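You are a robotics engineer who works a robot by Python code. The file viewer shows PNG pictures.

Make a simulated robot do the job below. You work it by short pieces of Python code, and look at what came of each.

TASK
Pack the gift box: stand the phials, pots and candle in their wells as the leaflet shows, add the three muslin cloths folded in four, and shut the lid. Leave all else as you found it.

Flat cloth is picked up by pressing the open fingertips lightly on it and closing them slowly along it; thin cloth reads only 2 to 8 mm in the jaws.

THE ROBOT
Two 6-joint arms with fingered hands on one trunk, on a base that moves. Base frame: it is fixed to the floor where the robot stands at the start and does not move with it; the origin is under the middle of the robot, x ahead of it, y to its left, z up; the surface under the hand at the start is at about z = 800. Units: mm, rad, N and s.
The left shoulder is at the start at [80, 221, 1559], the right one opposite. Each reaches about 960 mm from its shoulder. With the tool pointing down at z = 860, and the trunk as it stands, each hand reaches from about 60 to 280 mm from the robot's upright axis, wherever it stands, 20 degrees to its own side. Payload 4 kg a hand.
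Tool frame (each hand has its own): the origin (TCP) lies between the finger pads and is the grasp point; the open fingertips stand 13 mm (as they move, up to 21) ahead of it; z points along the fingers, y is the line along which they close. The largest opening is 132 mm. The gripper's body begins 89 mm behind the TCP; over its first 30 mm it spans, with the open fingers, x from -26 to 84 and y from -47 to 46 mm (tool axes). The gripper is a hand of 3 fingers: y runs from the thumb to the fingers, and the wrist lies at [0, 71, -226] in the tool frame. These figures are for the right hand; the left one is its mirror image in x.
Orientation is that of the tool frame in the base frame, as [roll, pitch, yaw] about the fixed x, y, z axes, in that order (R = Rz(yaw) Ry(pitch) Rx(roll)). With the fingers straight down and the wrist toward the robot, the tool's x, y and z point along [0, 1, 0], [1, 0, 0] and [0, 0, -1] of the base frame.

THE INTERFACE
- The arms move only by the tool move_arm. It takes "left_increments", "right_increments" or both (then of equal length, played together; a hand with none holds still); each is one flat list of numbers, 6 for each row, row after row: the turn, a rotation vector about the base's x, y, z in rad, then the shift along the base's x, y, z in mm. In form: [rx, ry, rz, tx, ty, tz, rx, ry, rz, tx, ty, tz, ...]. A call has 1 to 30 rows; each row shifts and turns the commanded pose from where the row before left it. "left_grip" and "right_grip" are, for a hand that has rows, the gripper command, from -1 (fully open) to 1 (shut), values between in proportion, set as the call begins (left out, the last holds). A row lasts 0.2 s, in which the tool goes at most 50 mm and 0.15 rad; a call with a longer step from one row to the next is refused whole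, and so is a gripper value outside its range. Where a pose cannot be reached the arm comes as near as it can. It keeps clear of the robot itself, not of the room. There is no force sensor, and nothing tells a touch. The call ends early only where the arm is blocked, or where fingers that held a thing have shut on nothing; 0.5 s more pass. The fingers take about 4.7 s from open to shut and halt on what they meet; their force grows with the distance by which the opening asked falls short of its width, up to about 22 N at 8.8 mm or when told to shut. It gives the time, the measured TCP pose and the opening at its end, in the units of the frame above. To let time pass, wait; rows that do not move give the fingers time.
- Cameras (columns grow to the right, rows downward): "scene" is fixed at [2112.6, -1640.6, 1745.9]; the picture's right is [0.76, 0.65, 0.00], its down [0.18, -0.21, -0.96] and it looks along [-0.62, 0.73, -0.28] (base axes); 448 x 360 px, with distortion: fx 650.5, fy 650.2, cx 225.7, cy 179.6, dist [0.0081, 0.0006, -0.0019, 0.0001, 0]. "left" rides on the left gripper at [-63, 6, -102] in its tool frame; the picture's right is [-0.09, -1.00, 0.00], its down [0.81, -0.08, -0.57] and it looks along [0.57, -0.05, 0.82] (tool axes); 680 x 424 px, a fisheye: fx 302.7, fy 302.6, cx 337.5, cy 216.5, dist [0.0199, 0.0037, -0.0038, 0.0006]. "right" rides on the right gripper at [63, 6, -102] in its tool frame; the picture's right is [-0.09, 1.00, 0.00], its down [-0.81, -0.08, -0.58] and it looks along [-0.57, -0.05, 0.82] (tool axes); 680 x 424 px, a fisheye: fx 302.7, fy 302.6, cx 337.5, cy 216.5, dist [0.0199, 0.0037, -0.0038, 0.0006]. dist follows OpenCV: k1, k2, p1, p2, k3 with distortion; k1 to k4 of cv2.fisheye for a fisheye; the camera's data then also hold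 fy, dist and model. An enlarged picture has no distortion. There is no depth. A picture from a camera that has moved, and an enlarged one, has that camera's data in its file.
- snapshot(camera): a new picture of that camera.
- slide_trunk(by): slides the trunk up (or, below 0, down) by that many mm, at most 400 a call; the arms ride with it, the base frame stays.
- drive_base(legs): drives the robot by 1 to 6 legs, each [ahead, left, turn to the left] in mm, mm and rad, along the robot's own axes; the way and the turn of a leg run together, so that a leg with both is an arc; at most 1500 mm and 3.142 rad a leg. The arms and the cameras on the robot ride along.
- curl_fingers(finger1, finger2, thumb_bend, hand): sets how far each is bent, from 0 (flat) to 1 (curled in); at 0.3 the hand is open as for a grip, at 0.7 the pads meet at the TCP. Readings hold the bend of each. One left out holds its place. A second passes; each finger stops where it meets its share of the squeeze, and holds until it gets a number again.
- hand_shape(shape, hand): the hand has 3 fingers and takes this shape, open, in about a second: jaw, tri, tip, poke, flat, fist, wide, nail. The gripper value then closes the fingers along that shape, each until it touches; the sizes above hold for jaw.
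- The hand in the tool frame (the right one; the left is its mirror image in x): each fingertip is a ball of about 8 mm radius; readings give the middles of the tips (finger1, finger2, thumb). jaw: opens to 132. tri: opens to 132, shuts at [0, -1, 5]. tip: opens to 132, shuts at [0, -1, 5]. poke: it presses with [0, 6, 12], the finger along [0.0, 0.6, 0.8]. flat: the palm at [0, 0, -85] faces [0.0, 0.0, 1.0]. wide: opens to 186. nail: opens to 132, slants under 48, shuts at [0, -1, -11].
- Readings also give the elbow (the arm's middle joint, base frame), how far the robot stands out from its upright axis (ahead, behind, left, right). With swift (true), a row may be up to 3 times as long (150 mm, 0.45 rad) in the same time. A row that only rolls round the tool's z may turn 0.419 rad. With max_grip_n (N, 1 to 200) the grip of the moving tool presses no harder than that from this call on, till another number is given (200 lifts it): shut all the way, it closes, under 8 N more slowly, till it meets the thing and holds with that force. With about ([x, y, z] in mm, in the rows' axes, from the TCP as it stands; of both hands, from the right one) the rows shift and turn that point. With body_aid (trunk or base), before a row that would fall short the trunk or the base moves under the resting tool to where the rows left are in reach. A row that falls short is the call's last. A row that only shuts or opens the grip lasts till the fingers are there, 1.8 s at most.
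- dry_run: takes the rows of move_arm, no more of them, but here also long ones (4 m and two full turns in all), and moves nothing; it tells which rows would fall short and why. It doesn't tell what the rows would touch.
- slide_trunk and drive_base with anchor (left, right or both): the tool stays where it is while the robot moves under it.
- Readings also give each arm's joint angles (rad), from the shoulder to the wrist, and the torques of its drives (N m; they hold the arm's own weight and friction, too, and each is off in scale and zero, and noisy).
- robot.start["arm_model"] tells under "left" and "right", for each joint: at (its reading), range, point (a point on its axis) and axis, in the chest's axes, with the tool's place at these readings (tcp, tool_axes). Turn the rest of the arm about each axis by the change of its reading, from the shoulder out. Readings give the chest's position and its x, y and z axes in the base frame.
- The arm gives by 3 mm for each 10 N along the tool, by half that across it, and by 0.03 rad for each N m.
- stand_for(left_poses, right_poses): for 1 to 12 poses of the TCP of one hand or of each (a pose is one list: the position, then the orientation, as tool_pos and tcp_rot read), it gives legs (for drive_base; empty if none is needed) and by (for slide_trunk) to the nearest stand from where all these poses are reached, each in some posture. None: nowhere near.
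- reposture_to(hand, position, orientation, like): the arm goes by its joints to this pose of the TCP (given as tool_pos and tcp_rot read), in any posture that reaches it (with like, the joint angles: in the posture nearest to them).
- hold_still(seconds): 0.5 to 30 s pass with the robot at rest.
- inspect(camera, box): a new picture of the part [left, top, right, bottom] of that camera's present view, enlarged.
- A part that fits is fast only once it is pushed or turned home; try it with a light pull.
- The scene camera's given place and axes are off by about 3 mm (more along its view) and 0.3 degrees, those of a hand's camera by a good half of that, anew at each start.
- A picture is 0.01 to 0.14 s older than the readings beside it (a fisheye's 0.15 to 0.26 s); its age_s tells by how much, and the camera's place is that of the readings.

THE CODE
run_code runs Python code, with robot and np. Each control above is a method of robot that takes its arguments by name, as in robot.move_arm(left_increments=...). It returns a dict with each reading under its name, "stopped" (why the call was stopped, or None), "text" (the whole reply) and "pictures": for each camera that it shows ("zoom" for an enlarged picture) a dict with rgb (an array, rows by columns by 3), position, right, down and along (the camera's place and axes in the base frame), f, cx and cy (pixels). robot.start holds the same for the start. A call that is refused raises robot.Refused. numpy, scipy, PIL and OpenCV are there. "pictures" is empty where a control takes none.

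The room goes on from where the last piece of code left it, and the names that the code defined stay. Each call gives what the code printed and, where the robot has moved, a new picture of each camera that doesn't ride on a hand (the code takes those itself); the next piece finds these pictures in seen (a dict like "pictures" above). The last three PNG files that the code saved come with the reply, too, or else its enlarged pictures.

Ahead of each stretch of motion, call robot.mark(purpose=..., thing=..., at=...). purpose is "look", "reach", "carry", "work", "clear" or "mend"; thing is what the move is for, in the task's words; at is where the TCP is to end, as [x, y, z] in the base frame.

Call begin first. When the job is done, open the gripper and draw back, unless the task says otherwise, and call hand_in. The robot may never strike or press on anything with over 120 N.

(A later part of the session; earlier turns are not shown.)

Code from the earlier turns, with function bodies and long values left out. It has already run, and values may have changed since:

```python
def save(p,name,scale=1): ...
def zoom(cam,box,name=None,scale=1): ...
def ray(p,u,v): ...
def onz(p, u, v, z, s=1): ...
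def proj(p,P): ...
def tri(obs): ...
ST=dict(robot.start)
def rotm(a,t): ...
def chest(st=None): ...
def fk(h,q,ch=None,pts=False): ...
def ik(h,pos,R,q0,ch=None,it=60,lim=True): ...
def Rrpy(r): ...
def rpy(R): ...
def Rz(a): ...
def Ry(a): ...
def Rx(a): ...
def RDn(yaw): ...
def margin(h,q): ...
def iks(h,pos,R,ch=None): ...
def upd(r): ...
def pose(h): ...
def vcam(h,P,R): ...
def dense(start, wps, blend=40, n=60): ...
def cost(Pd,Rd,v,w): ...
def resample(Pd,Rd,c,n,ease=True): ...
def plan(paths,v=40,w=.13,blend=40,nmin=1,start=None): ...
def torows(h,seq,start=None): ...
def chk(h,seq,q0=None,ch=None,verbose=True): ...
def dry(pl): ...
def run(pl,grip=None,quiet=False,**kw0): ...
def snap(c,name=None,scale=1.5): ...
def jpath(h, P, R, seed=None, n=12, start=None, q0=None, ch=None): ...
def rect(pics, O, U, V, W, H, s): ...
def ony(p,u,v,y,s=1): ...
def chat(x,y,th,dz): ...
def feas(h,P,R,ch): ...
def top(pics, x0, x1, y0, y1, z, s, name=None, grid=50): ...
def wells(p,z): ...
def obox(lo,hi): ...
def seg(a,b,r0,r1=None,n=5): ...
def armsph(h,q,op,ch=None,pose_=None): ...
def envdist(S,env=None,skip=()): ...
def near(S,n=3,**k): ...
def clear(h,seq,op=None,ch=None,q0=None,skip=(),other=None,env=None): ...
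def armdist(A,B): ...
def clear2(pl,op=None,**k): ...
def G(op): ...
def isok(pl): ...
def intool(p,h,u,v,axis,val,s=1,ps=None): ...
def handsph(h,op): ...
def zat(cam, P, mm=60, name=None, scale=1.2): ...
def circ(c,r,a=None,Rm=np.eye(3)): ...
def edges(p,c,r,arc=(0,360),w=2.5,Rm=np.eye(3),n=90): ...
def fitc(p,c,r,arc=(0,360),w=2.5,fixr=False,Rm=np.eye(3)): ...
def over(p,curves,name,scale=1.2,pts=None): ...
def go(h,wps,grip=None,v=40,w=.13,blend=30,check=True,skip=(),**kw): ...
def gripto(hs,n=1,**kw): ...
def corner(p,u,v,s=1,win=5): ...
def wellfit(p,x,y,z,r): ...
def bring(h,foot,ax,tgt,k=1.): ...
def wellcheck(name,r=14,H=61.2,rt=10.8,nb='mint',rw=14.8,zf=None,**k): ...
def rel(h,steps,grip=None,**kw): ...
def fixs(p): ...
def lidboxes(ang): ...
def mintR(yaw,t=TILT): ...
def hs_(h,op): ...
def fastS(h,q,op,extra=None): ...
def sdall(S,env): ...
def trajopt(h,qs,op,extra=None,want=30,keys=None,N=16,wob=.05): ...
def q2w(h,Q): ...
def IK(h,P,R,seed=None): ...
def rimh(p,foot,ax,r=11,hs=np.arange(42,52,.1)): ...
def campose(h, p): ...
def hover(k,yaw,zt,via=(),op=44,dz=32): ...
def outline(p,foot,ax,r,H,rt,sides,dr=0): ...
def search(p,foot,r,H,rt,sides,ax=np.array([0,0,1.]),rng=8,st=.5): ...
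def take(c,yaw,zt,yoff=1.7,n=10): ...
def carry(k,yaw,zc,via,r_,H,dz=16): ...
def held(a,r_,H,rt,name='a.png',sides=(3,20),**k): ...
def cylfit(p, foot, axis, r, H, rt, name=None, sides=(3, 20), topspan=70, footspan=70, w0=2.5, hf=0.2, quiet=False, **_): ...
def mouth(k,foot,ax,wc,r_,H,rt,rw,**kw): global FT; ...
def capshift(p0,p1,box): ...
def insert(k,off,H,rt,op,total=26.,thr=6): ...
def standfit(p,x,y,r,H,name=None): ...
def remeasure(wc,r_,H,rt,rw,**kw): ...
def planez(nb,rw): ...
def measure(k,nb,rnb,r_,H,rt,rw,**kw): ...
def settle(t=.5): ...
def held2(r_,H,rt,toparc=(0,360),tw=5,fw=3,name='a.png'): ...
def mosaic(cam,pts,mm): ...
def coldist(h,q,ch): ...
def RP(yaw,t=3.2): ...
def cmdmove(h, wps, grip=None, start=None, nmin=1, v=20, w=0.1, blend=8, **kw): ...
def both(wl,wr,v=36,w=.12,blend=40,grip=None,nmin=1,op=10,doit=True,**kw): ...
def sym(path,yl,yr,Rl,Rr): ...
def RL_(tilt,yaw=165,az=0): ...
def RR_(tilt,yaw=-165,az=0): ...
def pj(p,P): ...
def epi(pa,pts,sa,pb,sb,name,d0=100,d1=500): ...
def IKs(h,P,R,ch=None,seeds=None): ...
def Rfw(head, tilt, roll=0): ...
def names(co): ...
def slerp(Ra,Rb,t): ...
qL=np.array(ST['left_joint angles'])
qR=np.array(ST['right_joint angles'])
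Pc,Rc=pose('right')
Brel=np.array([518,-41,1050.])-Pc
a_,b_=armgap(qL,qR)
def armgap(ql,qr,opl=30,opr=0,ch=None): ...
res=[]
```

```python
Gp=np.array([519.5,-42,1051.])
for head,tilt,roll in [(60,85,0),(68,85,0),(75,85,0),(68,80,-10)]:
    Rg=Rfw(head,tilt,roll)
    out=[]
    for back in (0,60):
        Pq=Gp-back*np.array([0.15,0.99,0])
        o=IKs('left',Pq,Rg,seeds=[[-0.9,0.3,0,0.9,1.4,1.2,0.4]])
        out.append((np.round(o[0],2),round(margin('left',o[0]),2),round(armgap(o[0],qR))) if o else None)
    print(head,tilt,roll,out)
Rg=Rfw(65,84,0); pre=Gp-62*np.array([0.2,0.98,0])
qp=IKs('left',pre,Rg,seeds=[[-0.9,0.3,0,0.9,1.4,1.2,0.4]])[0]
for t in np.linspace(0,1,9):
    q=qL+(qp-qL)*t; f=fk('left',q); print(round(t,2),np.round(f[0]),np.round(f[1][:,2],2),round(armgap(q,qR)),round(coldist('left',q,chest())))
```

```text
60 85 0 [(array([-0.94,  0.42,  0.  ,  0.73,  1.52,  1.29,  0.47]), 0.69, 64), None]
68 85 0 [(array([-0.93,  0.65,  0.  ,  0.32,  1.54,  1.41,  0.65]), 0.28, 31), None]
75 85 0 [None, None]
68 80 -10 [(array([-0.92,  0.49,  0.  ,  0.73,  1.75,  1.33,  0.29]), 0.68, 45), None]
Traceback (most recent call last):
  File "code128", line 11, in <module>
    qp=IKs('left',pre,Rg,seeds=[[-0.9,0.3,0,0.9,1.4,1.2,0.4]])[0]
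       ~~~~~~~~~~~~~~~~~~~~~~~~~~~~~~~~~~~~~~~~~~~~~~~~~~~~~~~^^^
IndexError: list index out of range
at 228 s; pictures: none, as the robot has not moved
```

```python
Brel=Gp-Pc; nrm=np.array([-0.96,-0.27,0])
res=[]
import itertools
for dx,dy,dz in itertools.product((0,50),(60,140,220),(0,)):
    for phi in (-20,-10,0,10,20):
        Cq=Pc+[dx,dy,dz]; Rr=Rz(phi)@Rc
        q,ep,er=ik('right',Cq,Rr,qR)
        if ep>1.5 or er>.02 or margin('right',q)<0.1: continue
        Bq=Cq+Rz(phi)@Brel
        for dh,tilt,roll,br in [(a,b,c,0) for a in (45,55,65,75) for b in (55,70,85) for c in (0,-15,-30)]+[(a,b,0,1) for a in (55,65,75) for b in (75,88)]:
            Rg=Rfw(dh+phi,tilt,roll)
            sd=[[-0.7,0.1,0,1.4,-1.0,-0.9,2.6]] if br==0 else [[-0.7,0.2,0,1.1,1.5,1.1,0.4]]
            o=IKs('left',Bq,Rg,seeds=sd)
            if not o or margin('left',o[0])<0.1 or (o[0][5]>0)!=br: continue
            o2=IKs('left',Bq-Rz(phi)@np.array([12,55,0]),Rg,seeds=[list(o[0])])
            if not o2 or margin('left',o2[0])<0.08: continue
            g=min(armgap(o[0],q),armgap(o2[0],q))
            if g<30: continue
            res.append((np.degrees(np.arccos(Rg[:,1]@(Rz(phi)@nrm))),g,margin('left',o[0]),margin('right',q),br,phi,dx,dy,dh,tilt,roll,np.round(o[0],2)))
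for br in (0,1):
    for r_ in sorted([a for a in res if a[4]==br],key=lambda a:a[0])[:12]: print(np.round(r_[:4],2),*r_[4:])
```

```text
[49.05 39.54  0.2   0.16] 0 10 0 220 75 70 -30 [-0.51  0.15  0.    1.4  -0.95 -1.3   2.8 ]
[49.05 34.02  0.19  0.23] 0 10 50 220 75 70 -30 [-0.46  0.28  0.    1.22 -0.95 -1.23  2.81]
[51.22 59.21  0.19  0.16] 0 10 0 220 65 85 -30 [-0.56  0.1   0.    1.3  -1.21 -1.19  2.81]
[51.22 54.15  0.18  0.23] 0 10 50 220 65 85 -30 [-0.5   0.23  0.    1.13 -1.22 -1.12  2.83]
[51.22 44.98  0.19  0.12] 0 0 50 140 65 85 -30 [-0.64  0.23  0.    1.13 -1.23 -1.09  2.81]
[53.38 35.31  0.28  0.16] 0 10 0 220 75 55 -30 [-0.43  0.11  0.    1.59 -0.68 -1.29  2.72]
[53.38 34.33  0.29  0.23] 0 10 50 220 75 55 -30 [-0.39  0.24  0.    1.43 -0.67 -1.23  2.71]
[57.08 43.33  0.19  0.39] 0 20 0 220 65 70 -30 [-0.52  0.16  0.    1.39 -0.95 -1.3   2.81]
[57.08 37.16  0.18  0.47] 0 20 50 220 65 70 -30 [-0.46  0.29  0.    1.21 -0.96 -1.24  2.82]
[57.08 32.25  0.2   0.28] 0 10 0 140 65 70 -30 [-0.67  0.18  0.    1.37 -0.95 -1.29  2.8 ]
[57.08 42.66  0.33  0.16] 0 10 0 220 65 70 -30 [-0.51  0.05  0.    1.52 -0.91 -1.18  2.67]
[57.08 30.09  0.36  0.12] 0 0 50 140 65 70 -30 [-0.6   0.18  0.    1.37 -0.89 -1.09  2.64]
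[30.97 48.68  0.71  0.16] 1 10 0 220 75 75 0 [-0.56  0.18  0.    1.21  1.73  1.3   0.3 ]
[30.97 38.26  0.65  0.16] 1 10 0 220 75 88 0 [-0.57  0.26  0.    0.94  1.52  1.36  0.39]
[30.97 33.52  0.77  0.23] 1 10 50 220 75 75 0 [-0.5   0.32  0.    1.01  1.71  1.24  0.35]
[40.89 50.99  0.7   0.39] 1 20 0 220 65 75 0 [-0.56  0.19  0.    1.19  1.73  1.3   0.31]
[40.89 38.79  0.64  0.39] 1 20 0 220 65 88 0 [-0.58  0.27  0.    0.92  1.52  1.37  0.4 ]
[40.89 33.88  0.77  0.47] 1 20 50 220 65 75 0 [-0.51  0.33  0.    0.99  1.7   1.24  0.36]
[40.89 31.18  0.77  0.21] 1 0 0 60 65 75 0 [-0.85  0.25  0.    1.12  1.72  1.24  0.32]
[40.89 40.87  0.73  0.28] 1 10 0 140 65 75 0 [-0.72  0.21  0.    1.17  1.73  1.28  0.31]
[40.89 37.51  0.66  0.28] 1 10 0 140 65 88 0 [-0.73  0.29  0.    0.9   1.51  1.35  0.41]
[40.89 61.29  0.87  0.16] 1 10 0 220 65 75 0 [-0.56  0.07  0.    1.35  1.72  1.14  0.25]
[40.89 74.96  0.8   0.16] 1 10 0 220 65 88 0 [-0.58  0.13  0.    1.12  1.48  1.2   0.36]
[40.89 49.36  0.97  0.12] 1 0 50 140 65 75 0 [-0.64  0.2   0.    1.19  1.7   1.04  0.27]
at 228 s; pictures: none, as the robot has not moved
```

```python
upd(robot.hold_still(seconds=0.5)) if False else None
Pc,Rc=pose('right'); PL,RLn=pose('left')
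phi=13; Cq=Pc+[10,220,0]; Rr=Rz(phi)@Rc
Bq=Cq+Rz(phi)@Brel; Rg=Rfw(68+phi,70,-28)
pre=Bq-Rz(phi)@np.array([14,58,0])
print(Cq,Bq,pre, np.degrees(np.arccos(Rg[:,1]@(Rz(phi)@nrm))))
wl=[(PL+[-5,60,0],slerp(RLn,Rg,0.35)),(pre+[-25,-55,3],slerp(RLn,Rg,0.8)),(pre,Rg)]
wr=[(Pc+[4,85,0],slerp(Rc,Rr,0.35)),(Pc+[8,185,0],slerp(Rc,Rr,0.8)),(Cq,Rr)]
both(wl,wr,v=26,doit=False,op=32)
```

```text
[ 553.6  180.  1230.5] [ 530.57  172.63 1051.  ] [ 529.97  112.97 1051.  ] 53.22579191884072
left rows 13 min margin 0.12 max joint step 0.21 bad [] q_end [-0.62  0.23  1.29 -0.98 -1.31  2.88]
   clearance [('shelf', (133.5, 'row12', 's46')), ('leaflet', (135.4, 'row12', 's46')), ('box f', (218.0, 'row0', 's20')), ('box l', (218.0, 'row0', 's20'))]
right rows 13 min margin 0.24 max joint step 0.04 bad [] q_end [-0.75  0.38  1.77  0.06 -0.97  2.76]
   clearance [('shelf', (143.8, 'row12', 's20')), ('leaflet', (144.3, 'row12', 's20')), ('post2', (269.5, 'row12', 's20')), ('post1', (279.1, 'row0', 's20'))]
   between arms -7
   hand distance 193..208
right hand would fall short: row 6 (row 6: the arm would meet the other arm; short by 15.0 mm and 0.017 rad; the last pose is in reach with the trunk moved by -50.0 mm; with body_aid the robot looks for a place from which the rows are in reach)
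left fingertips at the last pose, as now bent (base frame): [[514.0, 128.0, 1072.0], [501.0, 124.0, 1052.0], [555.0, 108.0, 1037.0]]
right fingertips at the last pose, as now bent (base frame): [[564.0, 172.0, 1228.0], [547.0, 186.0, 1221.0], [558.0, 184.0, 1228.0]]
at 228 s; pictures: scene
```

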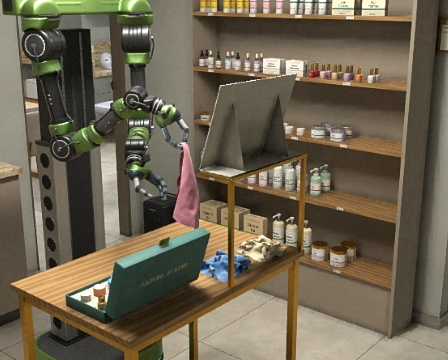

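```python
Rg=Rfw(66+phi,76,-28); pre=Bq-Rz(phi)@np.array([16,55,8])
print(np.degrees(np.arccos(Rg[:,1]@(Rz(phi)@nrm))))
for name,wl in {'a':[(PL+[-5,50,-45],Rfw(15,68,-15)),(pre+[-25,-45,-30],Rfw(55,76,-28)),(pre,Rg)],
                'b':[(PL+[-15,60,-70],Rfw(20,64,-20)),(pre+[-25,-45,-50],Rfw(58,72,-30)),(pre,Rg)]}.items():
    print(name); both(wl,wr,v=24,w=0.1,doit=False,op=32)
```

```text
52.76955859608403
a
left rows 16 min margin 0.08 max joint step 0.21 bad [] q_end [-0.64  0.23  1.21 -1.09 -1.29  2.92]
   clearance [('shelf', (144.2, 'row15', 's46')), ('leaflet', (147.8, 'row15', 's46')), ('table', (191.0, 'row10', 's25')), ('box f', (196.4, 'row3', 's21'))]
right rows 16 min margin 0.24 max joint step 0.05 bad [] q_end [-0.75  0.38  1.77  0.06 -0.97  2.76]
   clearance [('shelf', (143.8, 'row15', 's20')), ('leaflet', (144.3, 'row15', 's20')), ('post2', (269.5, 'row15', 's20')), ('post1', (279.4, 'row0', 's20'))]
   between arms 47
   hand distance 200..248
b
left rows 16 min margin 0.08 max joint step 0.18 bad [] q_end [-0.64  0.23  1.21 -1.09 -1.29  2.92]
   clearance [('shelf', (144.2, 'row15', 's46')), ('leaflet', (147.8, 'row15', 's46')), ('table', (169.4, 'row6', 's20')), ('box f', (181.0, 'row5', 's25'))]
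right rows 16 min margin 0.24 max joint step 0.04 bad [] q_end [-0.75  0.38  1.77  0.06 -0.97  2.76]
   clearance [('shelf', (143.8, 'row15', 's20')), ('leaflet', (144.3, 'row15', 's20')), ('post2', (269.5, 'row15', 's20')), ('post1', (279.0, 'row0', 's20'))]
   between arms 47
   hand distance 200..269
at 228 s; pictures: scene
```

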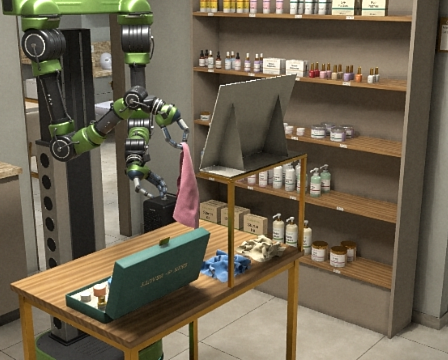

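```python
Rg=Rfw(66+phi,75,-30)
wl=[(PL+[-5,50,-45],Rfw(15,68,-15)),(pre+[-25,-45,-30],Rfw(55,76,-28)),(pre,Rg)]
robot.mark(purpose='reach',thing='second corner of the pink cloth',at=[float(a) for a in Bq])
both(wl,wr,v=24,w=0.1,op=32,grip={'left':G(32)})
settle(1.0)
zs=zoom('scene',[170,110,260,220],'s.png',2); l=snap('left','l.png'); r=snap('right','r.png'); print(ST['left_fingertips'])
```

```text
left rows 16 min margin 0.13 max joint step 0.21 bad [] q_end [-0.64  0.22  1.23 -1.05 -1.29  2.87]
   clearance [('shelf', (142.2, 'row15', 's46')), ('leaflet', (145.7, 'row15', 's46')), ('table', (191.1, 'row10', 's25')), ('box f', (196.4, 'row3', 's21'))]
right rows 16 min margin 0.24 max joint step 0.05 bad [] q_end [-0.75  0.38  1.77  0.06 -0.97  2.76]
   clearance [('shelf', (143.8, 'row15', 's20')), ('leaflet', (144.3, 'row15', 's20')), ('post2', (269.5, 'row15', 's20')), ('post1', (279.4, 'row0', 's20'))]
   between arms 47
   hand distance 200..248
left t 232.3 at [ 527.6  115.7 1042.7] err [ 0.25  0.26 -0.3 ] rot err 0.005 open 31.9 q [-0.64  0.21  1.25 -1.05 -1.3   2.87]
right t 232.3 at [ 554.1  180.1 1230.1] err [ 0.5  0.1 -0.4] rot err 0.009 open 0.0 q [-0.76  0.38  1.78  0.04 -0.98  2.77]
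[[-12.5, 24.1, 4.4], [11.8, 24.0, 5.1], [0.1, -25.3, 4.2]]
at 236 s; pictures: scene, s.png, l.png, r.png
```

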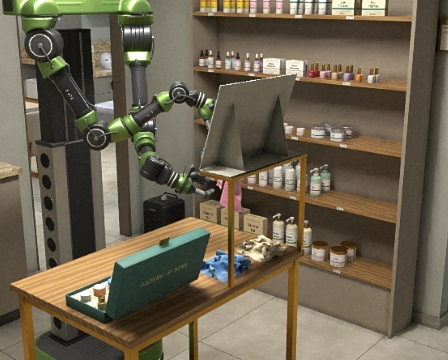

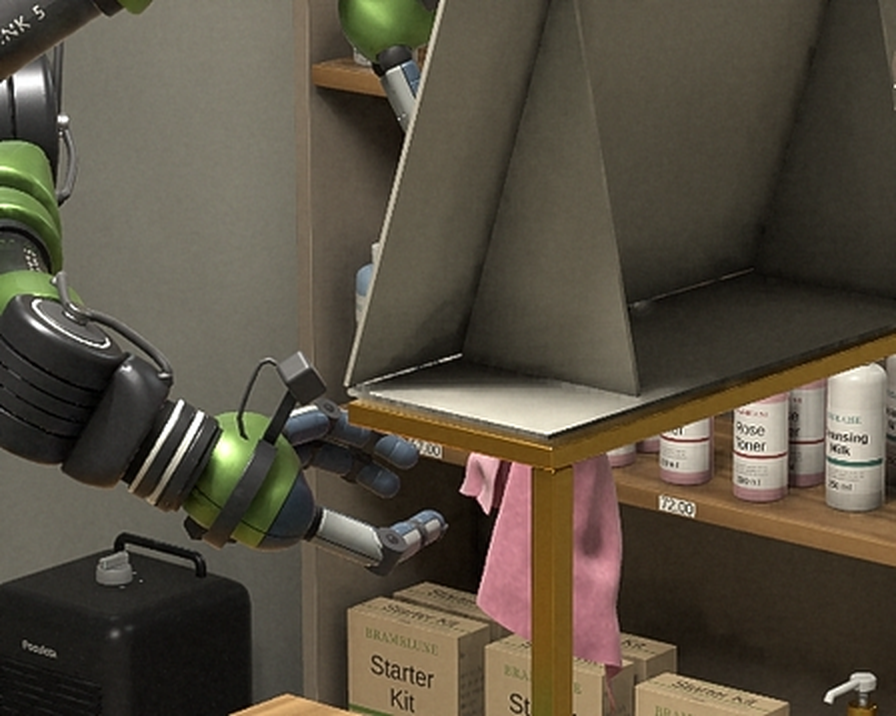

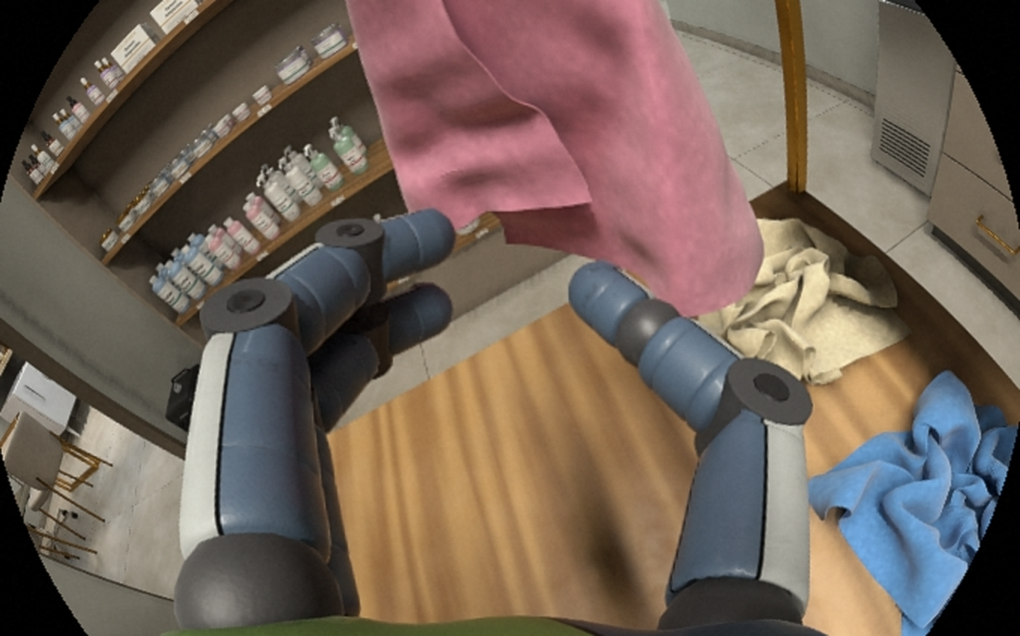

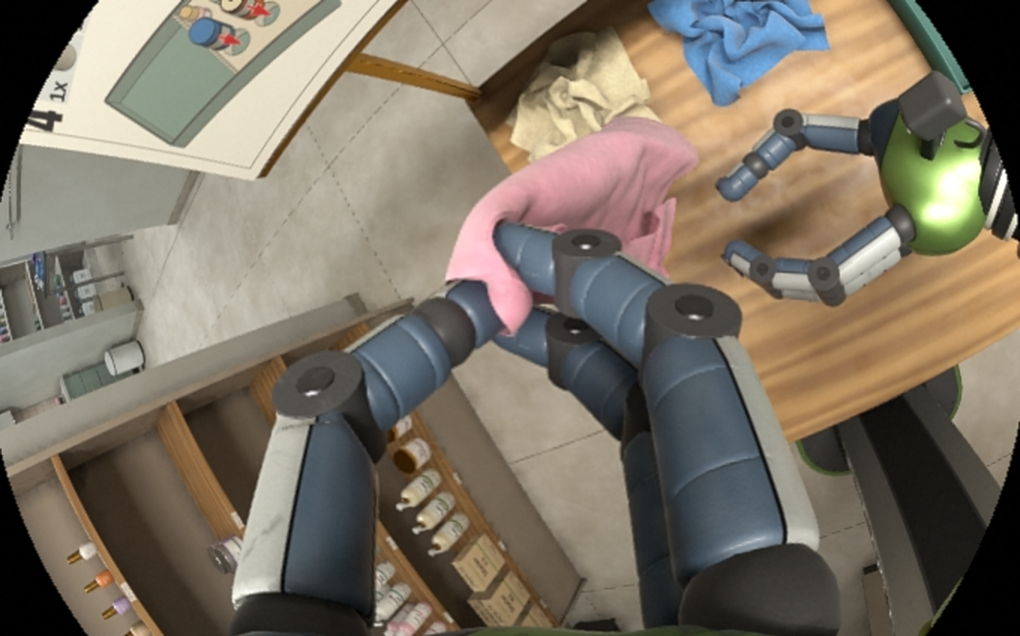

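```python
zl=zoom('left',[270,40,490,220],'l.png',1.4)
zr=zoom('right',[390,90,500,200],'r.png',1.3)
zs=zoom('scene',[205,160,245,205],'s.png',2); zs2=fixs(zs)
```

```text
at 236 s; pictures: l.png, r.png, s.png
```

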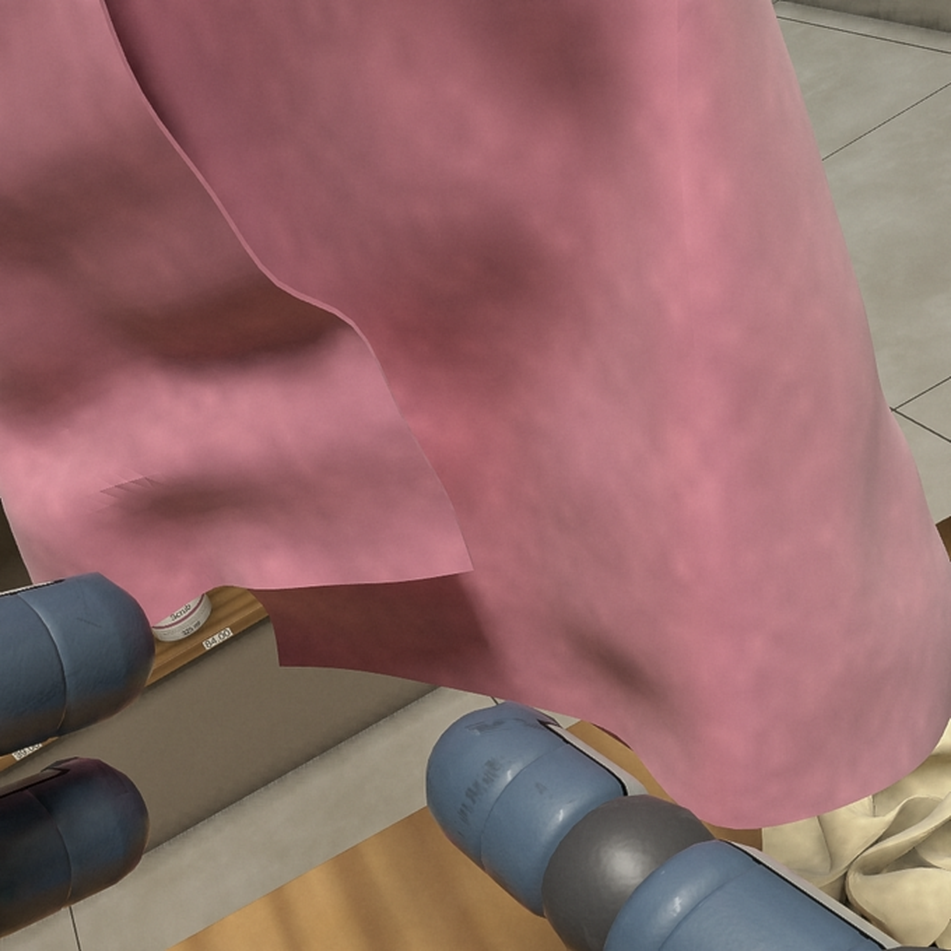

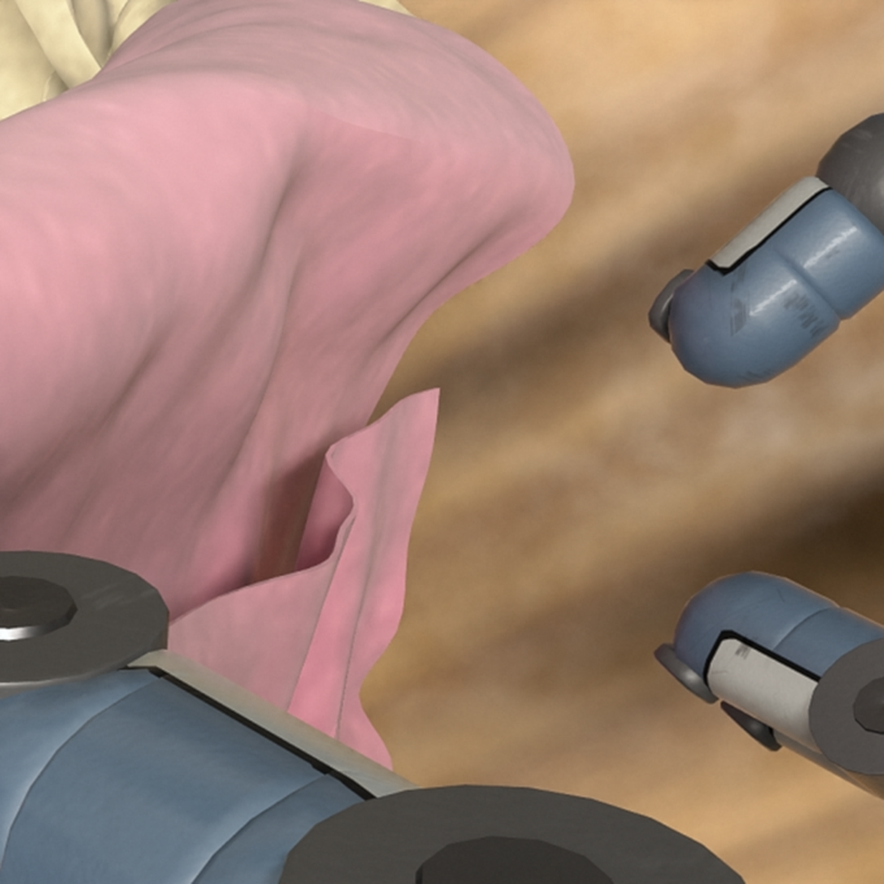

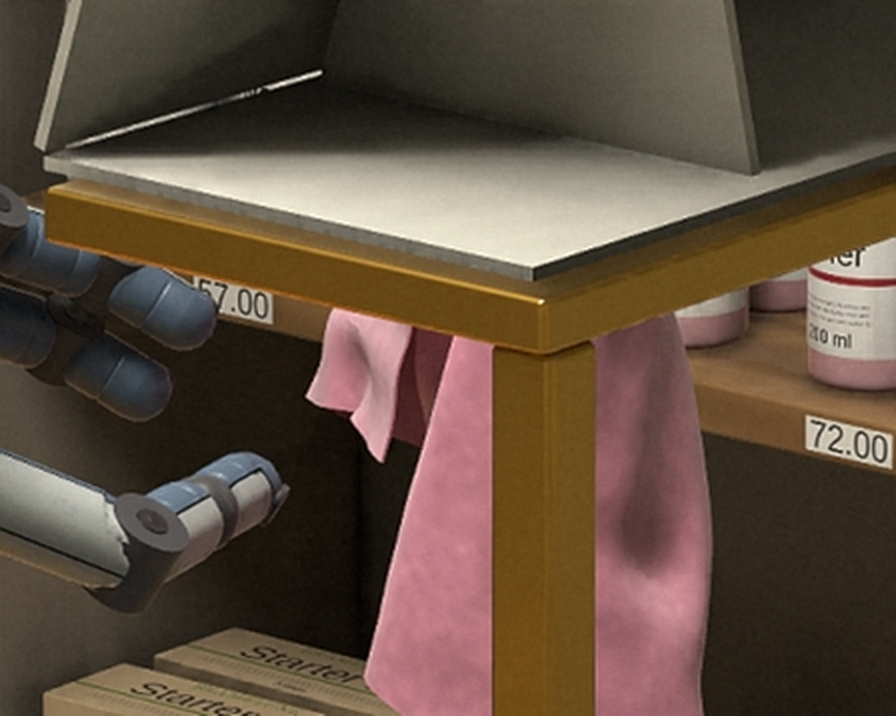

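```python
B_=tri([(zl,472,571,1.4),(zr,439,388,1.3),(zs2,382,462,2)]); print('B',B_)
print('kink',tri([(zl,350,322,1.4),(zr,330,450,1.3)]),tri([(zl,278,285,1.4),(zr,352,505,1.3)]))
print('lower edge',tri([(zl,225,586,1.4),(zr,402,620,1.3)]),tri([(zl,225,586,1.4),(zr,360,695,1.3)]))
print('lobe',tri([(zl,935,765,1.4),(zr,572,195,1.3)]), tri([(zl,935,765,1.4),(zs2,367,683,2)]))
epi(zl,[(472,571),(350,578),(225,586),(280,665),(490,692),(600,725),(420,450)],1.4,zr,1.3,'a.png',120,280)
P_,R_=pose('left'); print(P_, P_+np.array(ST['left_fingertips'])@R_.T)
```

```text
B (array([ 562.63,  148.65, 1031.33]), [0.6, 0.5, 0.3])
kink (array([ 561.75,  160.43, 1064.42]), [0.3, 0.3]) (array([ 554.75,  160.01, 1072.94]), [1.0, 1.0])
lower edge (array([ 534.45,  167.32, 1036.78]), [2.0, 2.0]) (array([ 530.68,  178.58, 1029.84]), [1.5, 1.5])
lobe (array([589.72, 116.02, 997.78]), [14.2, 14.2]) (array([599.24, 104.85, 997.24]), [3.9, 3.9])
[ 527.8  115.6 1043. ] [[ 515.38  128.44 1063.91]
 [ 502.67  126.07 1043.33]
 [ 549.42  112.08 1029.67]]
at 236 s; pictures: a.png
```

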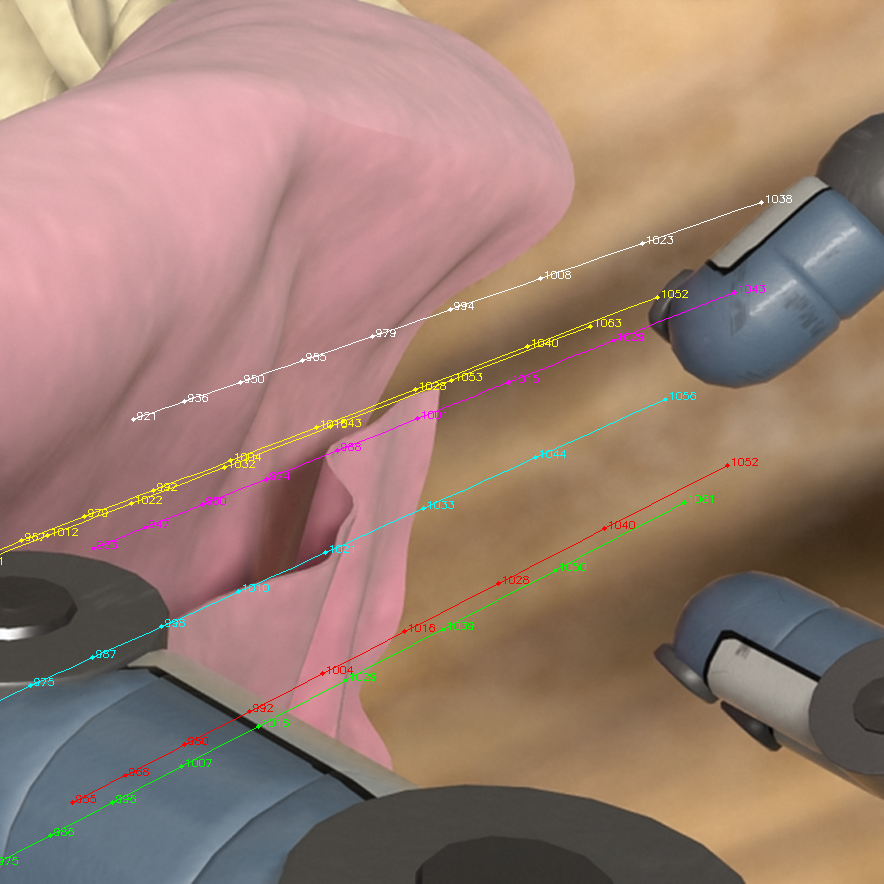

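```python
print(ST['left_bend'],ST['right_bend'])
for (u,v),z in [((600,725),989),((490,692),991)]: print(onz(zl,u,v,z,1.4))
for z in (990,1000,1010): print('D',onz(zl,280,665,z,1.4))
robot.mark(purpose='reach',thing='second corner of the pink cloth',at=[548,168,1050])
upd(robot.curl_fingers(finger1=0.36,finger2=0.36,thumb_bend=0.68,hand='left'))
print(ST['left_bend'],ST['left_fingertips'],ST['t'])
P_,R_=pose('left'); print(P_, P_+np.array(ST['left_fingertips'])@R_.T)
```

```text
[0.6, 0.6, 0.6] [0.72, 0.73, 0.7]
[574.71 150.45 989.  ]
[563.19 167.9  991.  ]
D [532.83 205.8  990.  ]
D [ 533.14  192.65 1000.  ]
D [ 533.44  179.51 1010.  ]
[0.36, 0.36, 0.67] [[-12.2, 63.9, 5.4], [11.7, 63.7, 5.1], [0.3, -13.3, 4.5]] 237.0
[ 527.8  115.6 1043. ] [[ 482.55  141.13 1082.53]
 [ 469.95  137.83 1062.49]
 [ 539.47  115.89 1035.19]]
at 237 s; pictures: scene
```

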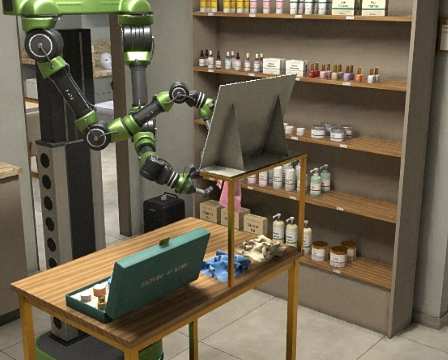

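```python
off=P_-(P_+np.array(ST['left_fingertips'][2])@R_.T)
wps=[(np.array(t,float)+off,R_) for t in [(545,138,1017),(552,172,1015),(551,173,1046)]]
go('left',wps,v=10,blend=6)
settle(0.8)
zl=zoom('left',[230,60,490,260],'l.png',1.4)
zr=zoom('right',[390,90,510,210],'r.png',1.3)
zs=zoom('scene',[205,160,245,205],'s.png',2); zs2=fixs(zs)
P_,R_=pose('left'); print(P_, P_+np.array(ST['left_fingertips'])@R_.T)
```

```text
left rows 11 min margin 0.11 max joint step 0.04 bad [] q_end [-0.51  0.15  1.36 -1.02 -1.21  2.76]
   clearance [('shelf', (128.8, 'row10', 's46')), ('leaflet', (131.6, 'row10', 's46')), ('table', (195.1, 'row6', 's20')), ('box f', (257.5, 'row3', 's49'))]
left t 239.8 at [ 539.5  172.7 1053.7] err [ 0.17 -0.01 -0.11] rot err 0.002 open 62.9 q [-0.52  0.14  1.38 -1.02 -1.22  2.76]
[ 539.8  172.4 1053.7] [[ 494.55  197.93 1093.23]
 [ 481.95  194.63 1073.19]
 [ 551.47  172.69 1045.89]]
at 241 s; pictures: scene, l.png, r.png, s.png
```

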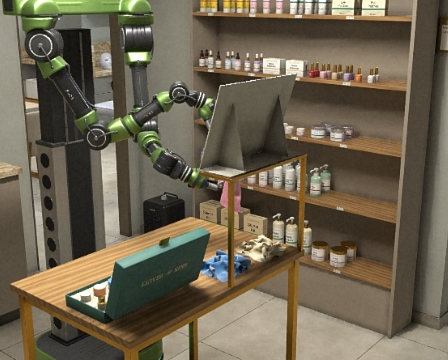

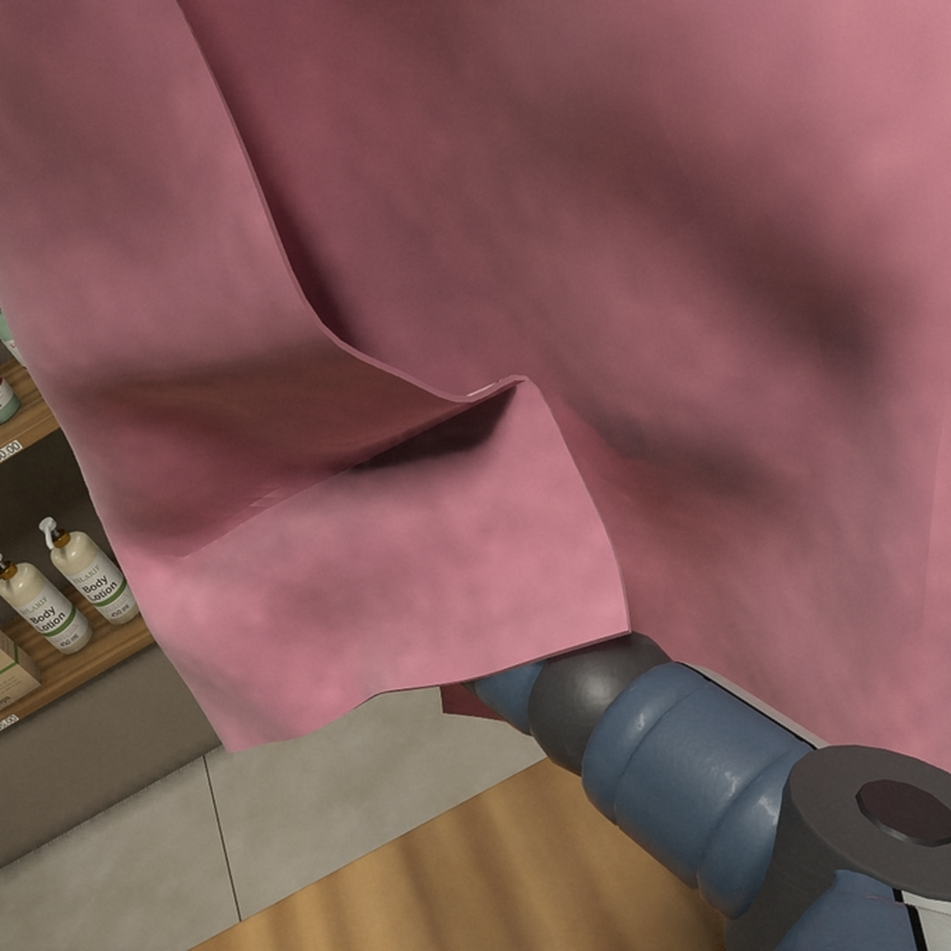

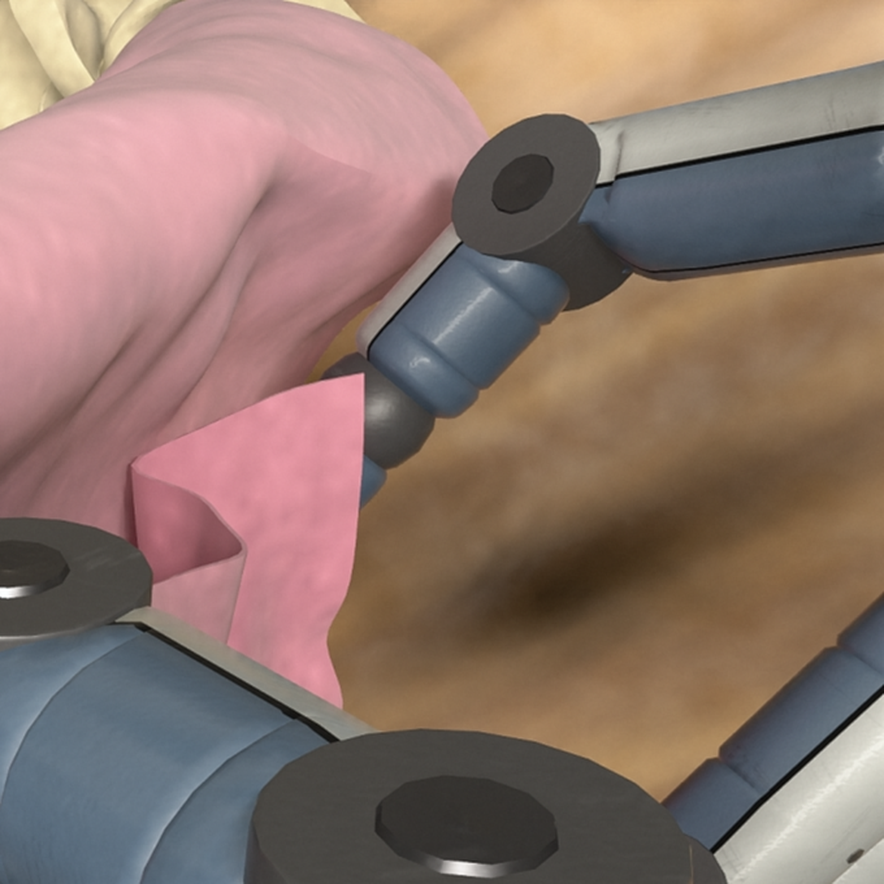

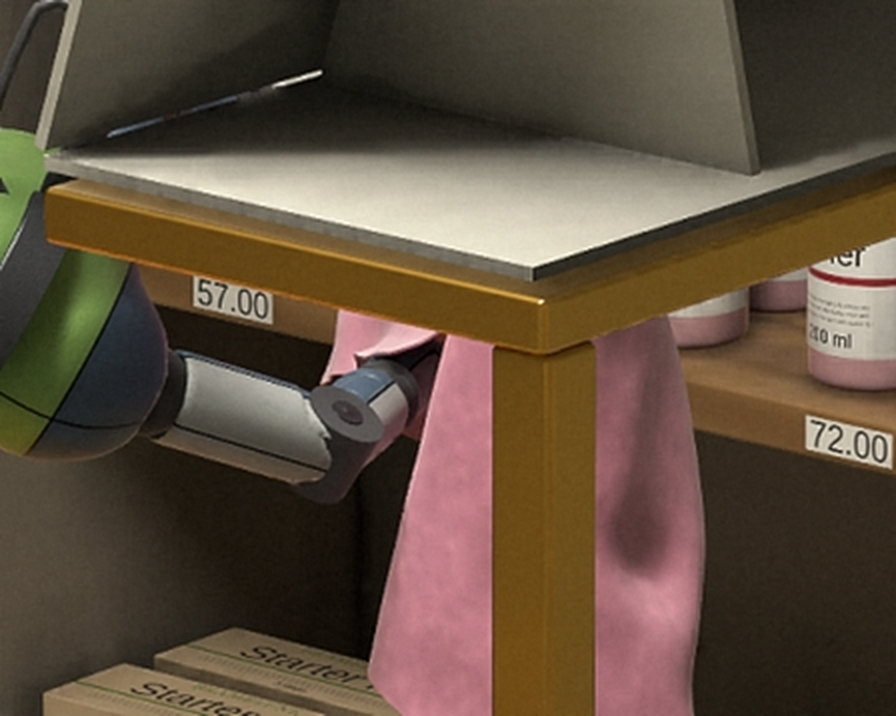

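```python
pts={'B':tri([(zl,630,631,1.4),(zr,363,373,1.3)]),'kink':tri([(zl,525,379,1.4),(zr,133,466,1.3)]),'low':tri([(zl,385,692,1.4),(zr,348,590,1.3)]),'low2':tri([(zl,330,718,1.4),(zr,328,645,1.3)]),'k2':tri([(zl,330,335,1.4),(zr,245,550,1.3)])}
for k,v in pts.items(): print(k,v,'tool',np.round((v[0]-P_)@R_,1))
n=np.cross(pts['low'][0]-pts['B'][0],pts['kink'][0]-pts['B'][0]); n/=np.linalg.norm(n); print(n,n@R_)
print(np.round(R_,2))
```

```text
B (array([ 564.  ,  151.18, 1057.02]), [0.5, 0.5]) tool [-13.  -24.7 -16.4]
kink (array([ 569.26,  182.39, 1070.18]), [0.5, 0.5]) tool [-30.7 -13.4  10.7]
low (array([ 536.53,  168.71, 1048.76]), [0.2, 0.2]) tool [ 6.3 -0.8 -2.8]
low2 (array([ 528.5 ,  176.03, 1042.25]), [1.8, 1.8]) tool [15.2  4.9  4.3]
k2 (array([ 550.71,  169.9 , 1093.75]), [0.7, 0.7]) tool [-39.    9.5 -10.7]
[ 0.44  0.29 -0.85] [ 0.45 -0.69  0.57]
[[-0.53 -0.83  0.19]
 [-0.12  0.3   0.95]
 [-0.84  0.48 -0.26]]
at 241 s; pictures: none, as the robot has not moved
```

```python
upd(robot.curl_fingers(finger1=0.70,finger2=0.70,thumb_bend=0.69,hand='left'))
print(ST['left_bend'],ST['left_fingertips'],ST['t'])
gripto({'left':1.0},2)
settle(0.5)
print(ST['left_bend'],ST['left_fingertips'],ST['left_opening'],ST['t'])
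zl=zoom('left',[230,60,490,260],'l.png',1.4)
zr=zoom('right',[390,90,510,210],'r.png',1.3)
```

```text
[0.65, 0.65, 0.69] [[-12.0, 14.9, 6.8], [11.5, 14.6, 6.7], [0.4, -9.7, 4.1]] 242.3
left t 243.8 opening 0.0 tips [[-12.4, 3.6, 5.5], [11.7, 3.3, 5.6], [0.3, -5.2, 3.6]] at [539.8, 172.4, 1053.7] None
[0.71, 0.72, 0.7] [[-12.4, 3.6, 5.5], [11.7, 3.3, 5.6], [0.3, -5.2, 3.6]] 0.0 244.8
at 245 s; pictures: scene, l.png, r.png
```

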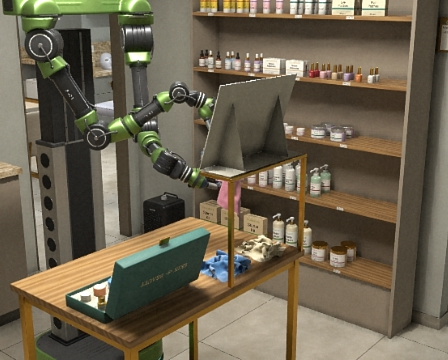

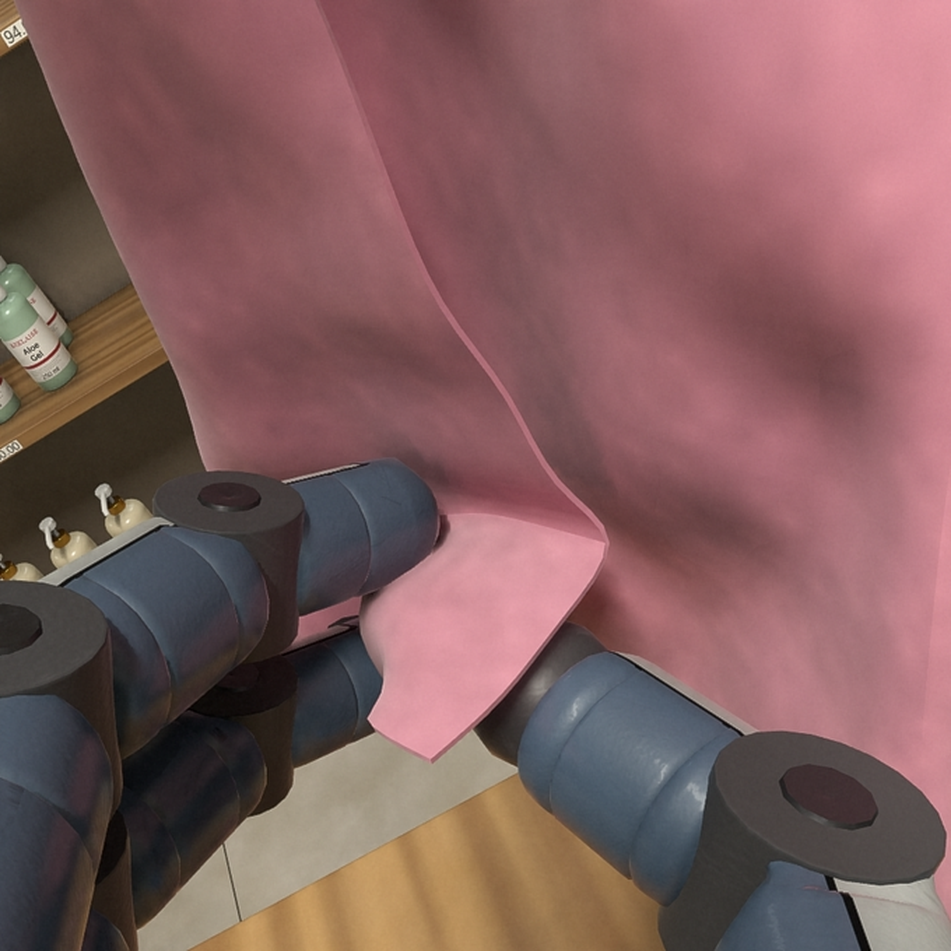

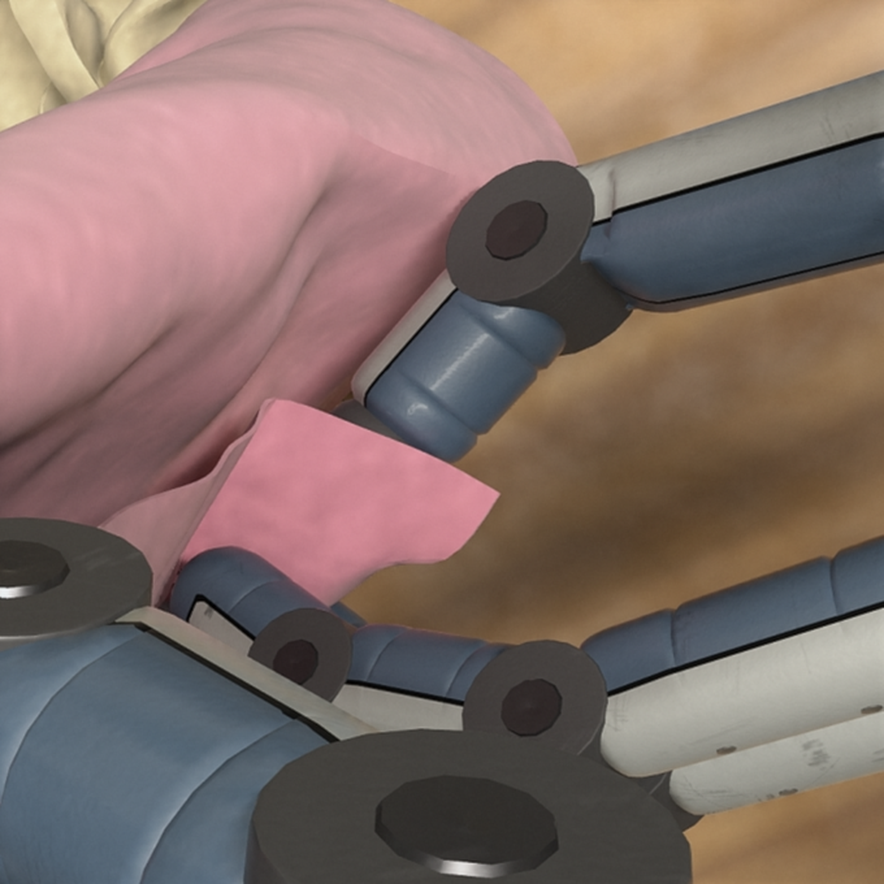

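```python
zr=zoom('right',[270,120,410,250],'r.png',1.3)
PL,RLn=pose('left'); Pc,Rc=pose('right')
qL=np.array(ST['left_joint angles']); qR=np.array(ST['right_joint angles'])
def Rfr(head,tilt,roll=0): return Rz(head)@Ry(-tilt)@RDn(-90+roll)   # right hand, mirror of Rfw (roll +90: fingers on top)
for P in [(450,-40,1110),(340,-40,1075),(480,-40,930),(350,-40,820)]:
    row=[]
    for R in (RDn(-95),Rfr(0,25,20),Rfr(10,40,35),Rfr(20,50,60),Rfr(25,55,80)):
        o=IKs('right',P,R,seeds=[[-0.1,0.1,0,1.8,0.3,-1.3,1.5]])
        row.append('%.2f'%margin('right',o[0]) if o else ' -- ')
    Pl=np.array(P)+[0,190,0]
    for R in (Rfw(-25,55,-80),Rfw(-10,55,-70),Rfw(-10,45,-50)):
        o=IKs('left',Pl,R,seeds=[[0.1,0.1,0,1.8,0,-1.3,0.5]])
        row.append('L%.2f'%margin('left',o[0]) if o else ' -- ')
    print(P,row)
```

```text
(450, -40, 1110) ['0.30', '0.37', '0.38', '0.28', '0.30', 'L0.22', 'L0.29', 'L0.12']
(340, -40, 1075) ['0.41', '0.30', '0.28', '0.28', '0.29', 'L0.21', 'L0.19', 'L0.19']
(480, -40, 930) ['0.72', '0.82', '0.83', '0.77', '0.82', 'L0.72', 'L0.80', 'L0.60']
(350, -40, 820) ['1.03', '0.93', '0.88', '0.86', '0.86', 'L0.75', 'L0.71', 'L0.76']
at 245 s; pictures: r.png
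```

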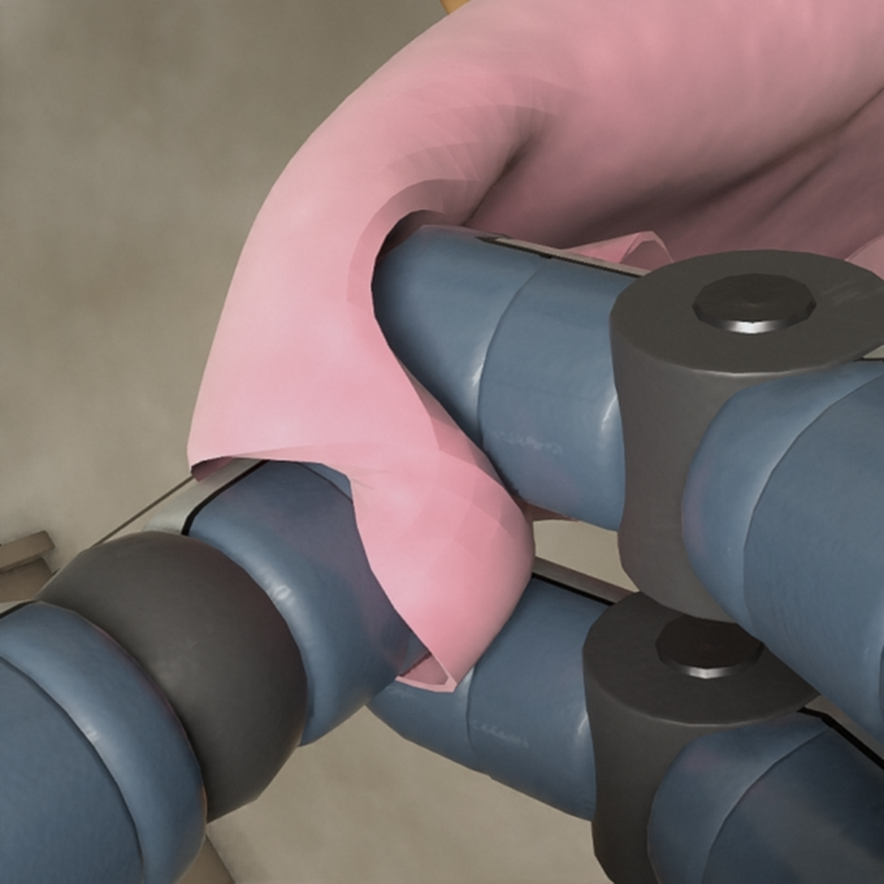

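```python
RLh=Rfw(-20,57,-78); RRh=Rfr(20,57,78)
def chord(c,ang,d): 
    v=np.array([0,-np.sin(np.radians(ang)),np.cos(np.radians(ang))])*d/2
    return np.array(c)-v,np.array(c)+v
steps=[((540,150,1135),12,172,0.35,0.05),((520,115,1125),35,175,0.7,0.25),((490,85,1118),62,178,0.92,0.6),((450,60,1110),90,180,1,1)]
wl=[];wr=[]
for c,a,d,tl,tr in steps:
    a_,b_=chord(c,a,d); wl.append((a_,slerp(RLn,RLh,tl))); wr.append((b_,slerp(Rc,RRh,tr)))
both(wl,wr,v=24,w=0.11,doit=False,op=5)
```

```text
left rows 31 min margin 0.29 max joint step 0.20 bad [] q_end [ 0.09 -0.32  2.26  0.25 -1.72 -0.23]
   clearance [('shelf', (132.3, 'row0', 's46')), ('leaflet', (135.3, 'row0', 's46')), ('table', (213.4, 'row9', 's25')), ('post2', (286.6, 'row0', 's20'))]
right rows 31 min margin 0.26 max joint step 0.11 bad [] q_end [-0.55 -0.2   2.16  0.07 -1.64  0.35]
   clearance [('shelf', (145.8, 'row0', 's0')), ('leaflet', (146.7, 'row0', 's0')), ('post2', (278.2, 'row0', 's20')), ('table', (284.9, 'row30', 's25'))]
   between arms 50
   hand distance 170..180
at 245 s; pictures: scene
```

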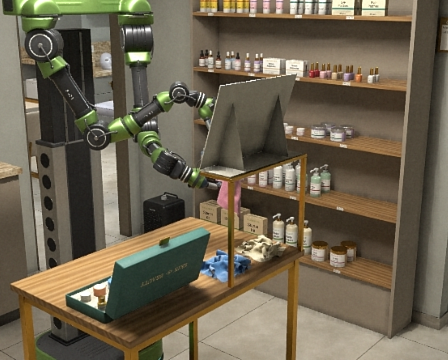

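```python
robot.mark(purpose='work',thing='pink muslin cloth',at=[450,-30,1110])
both(wl,wr,v=26,w=0.125,op=5)
settle(1.0)
zs=zoom('scene',[130,130,230,240],'s.png',2); l=snap('left','l.png'); r=snap('right','r.png')
```

```text
left rows 28 min margin 0.29 max joint step 0.23 bad [] q_end [ 0.09 -0.32  2.26  0.25 -1.72 -0.23]
   clearance [('shelf', (132.8, 'row0', 's46')), ('leaflet', (135.7, 'row0', 's46')), ('table', (213.4, 'row8', 's25')), ('post2', (286.6, 'row0', 's20'))]
right rows 28 min margin 0.26 max joint step 0.12 bad [] q_end [-0.55 -0.2   2.16  0.07 -1.64  0.35]
   clearance [('shelf', (145.9, 'row0', 's0')), ('leaflet', (146.8, 'row0', 's0')), ('post2', (278.5, 'row0', 's20')), ('table', (284.9, 'row27', 's25'))]
   between arms 51
   hand distance 170..180
left t 251.1 at [ 449.9  150.1 1110.4] err [-0.1  0.1  0.4] rot err 0.005 open 0.0 q [ 0.09 -0.33  2.27  0.26 -1.71 -0.23]
right t 251.1 at [ 450.   -30.4 1110.1] err [ 0.  -0.4  0.1] rot err 0.010 open 0.0 q [-0.55 -0.2   2.17  0.07 -1.65  0.36]
at 254 s; pictures: scene, s.png, l.png, r.png
```

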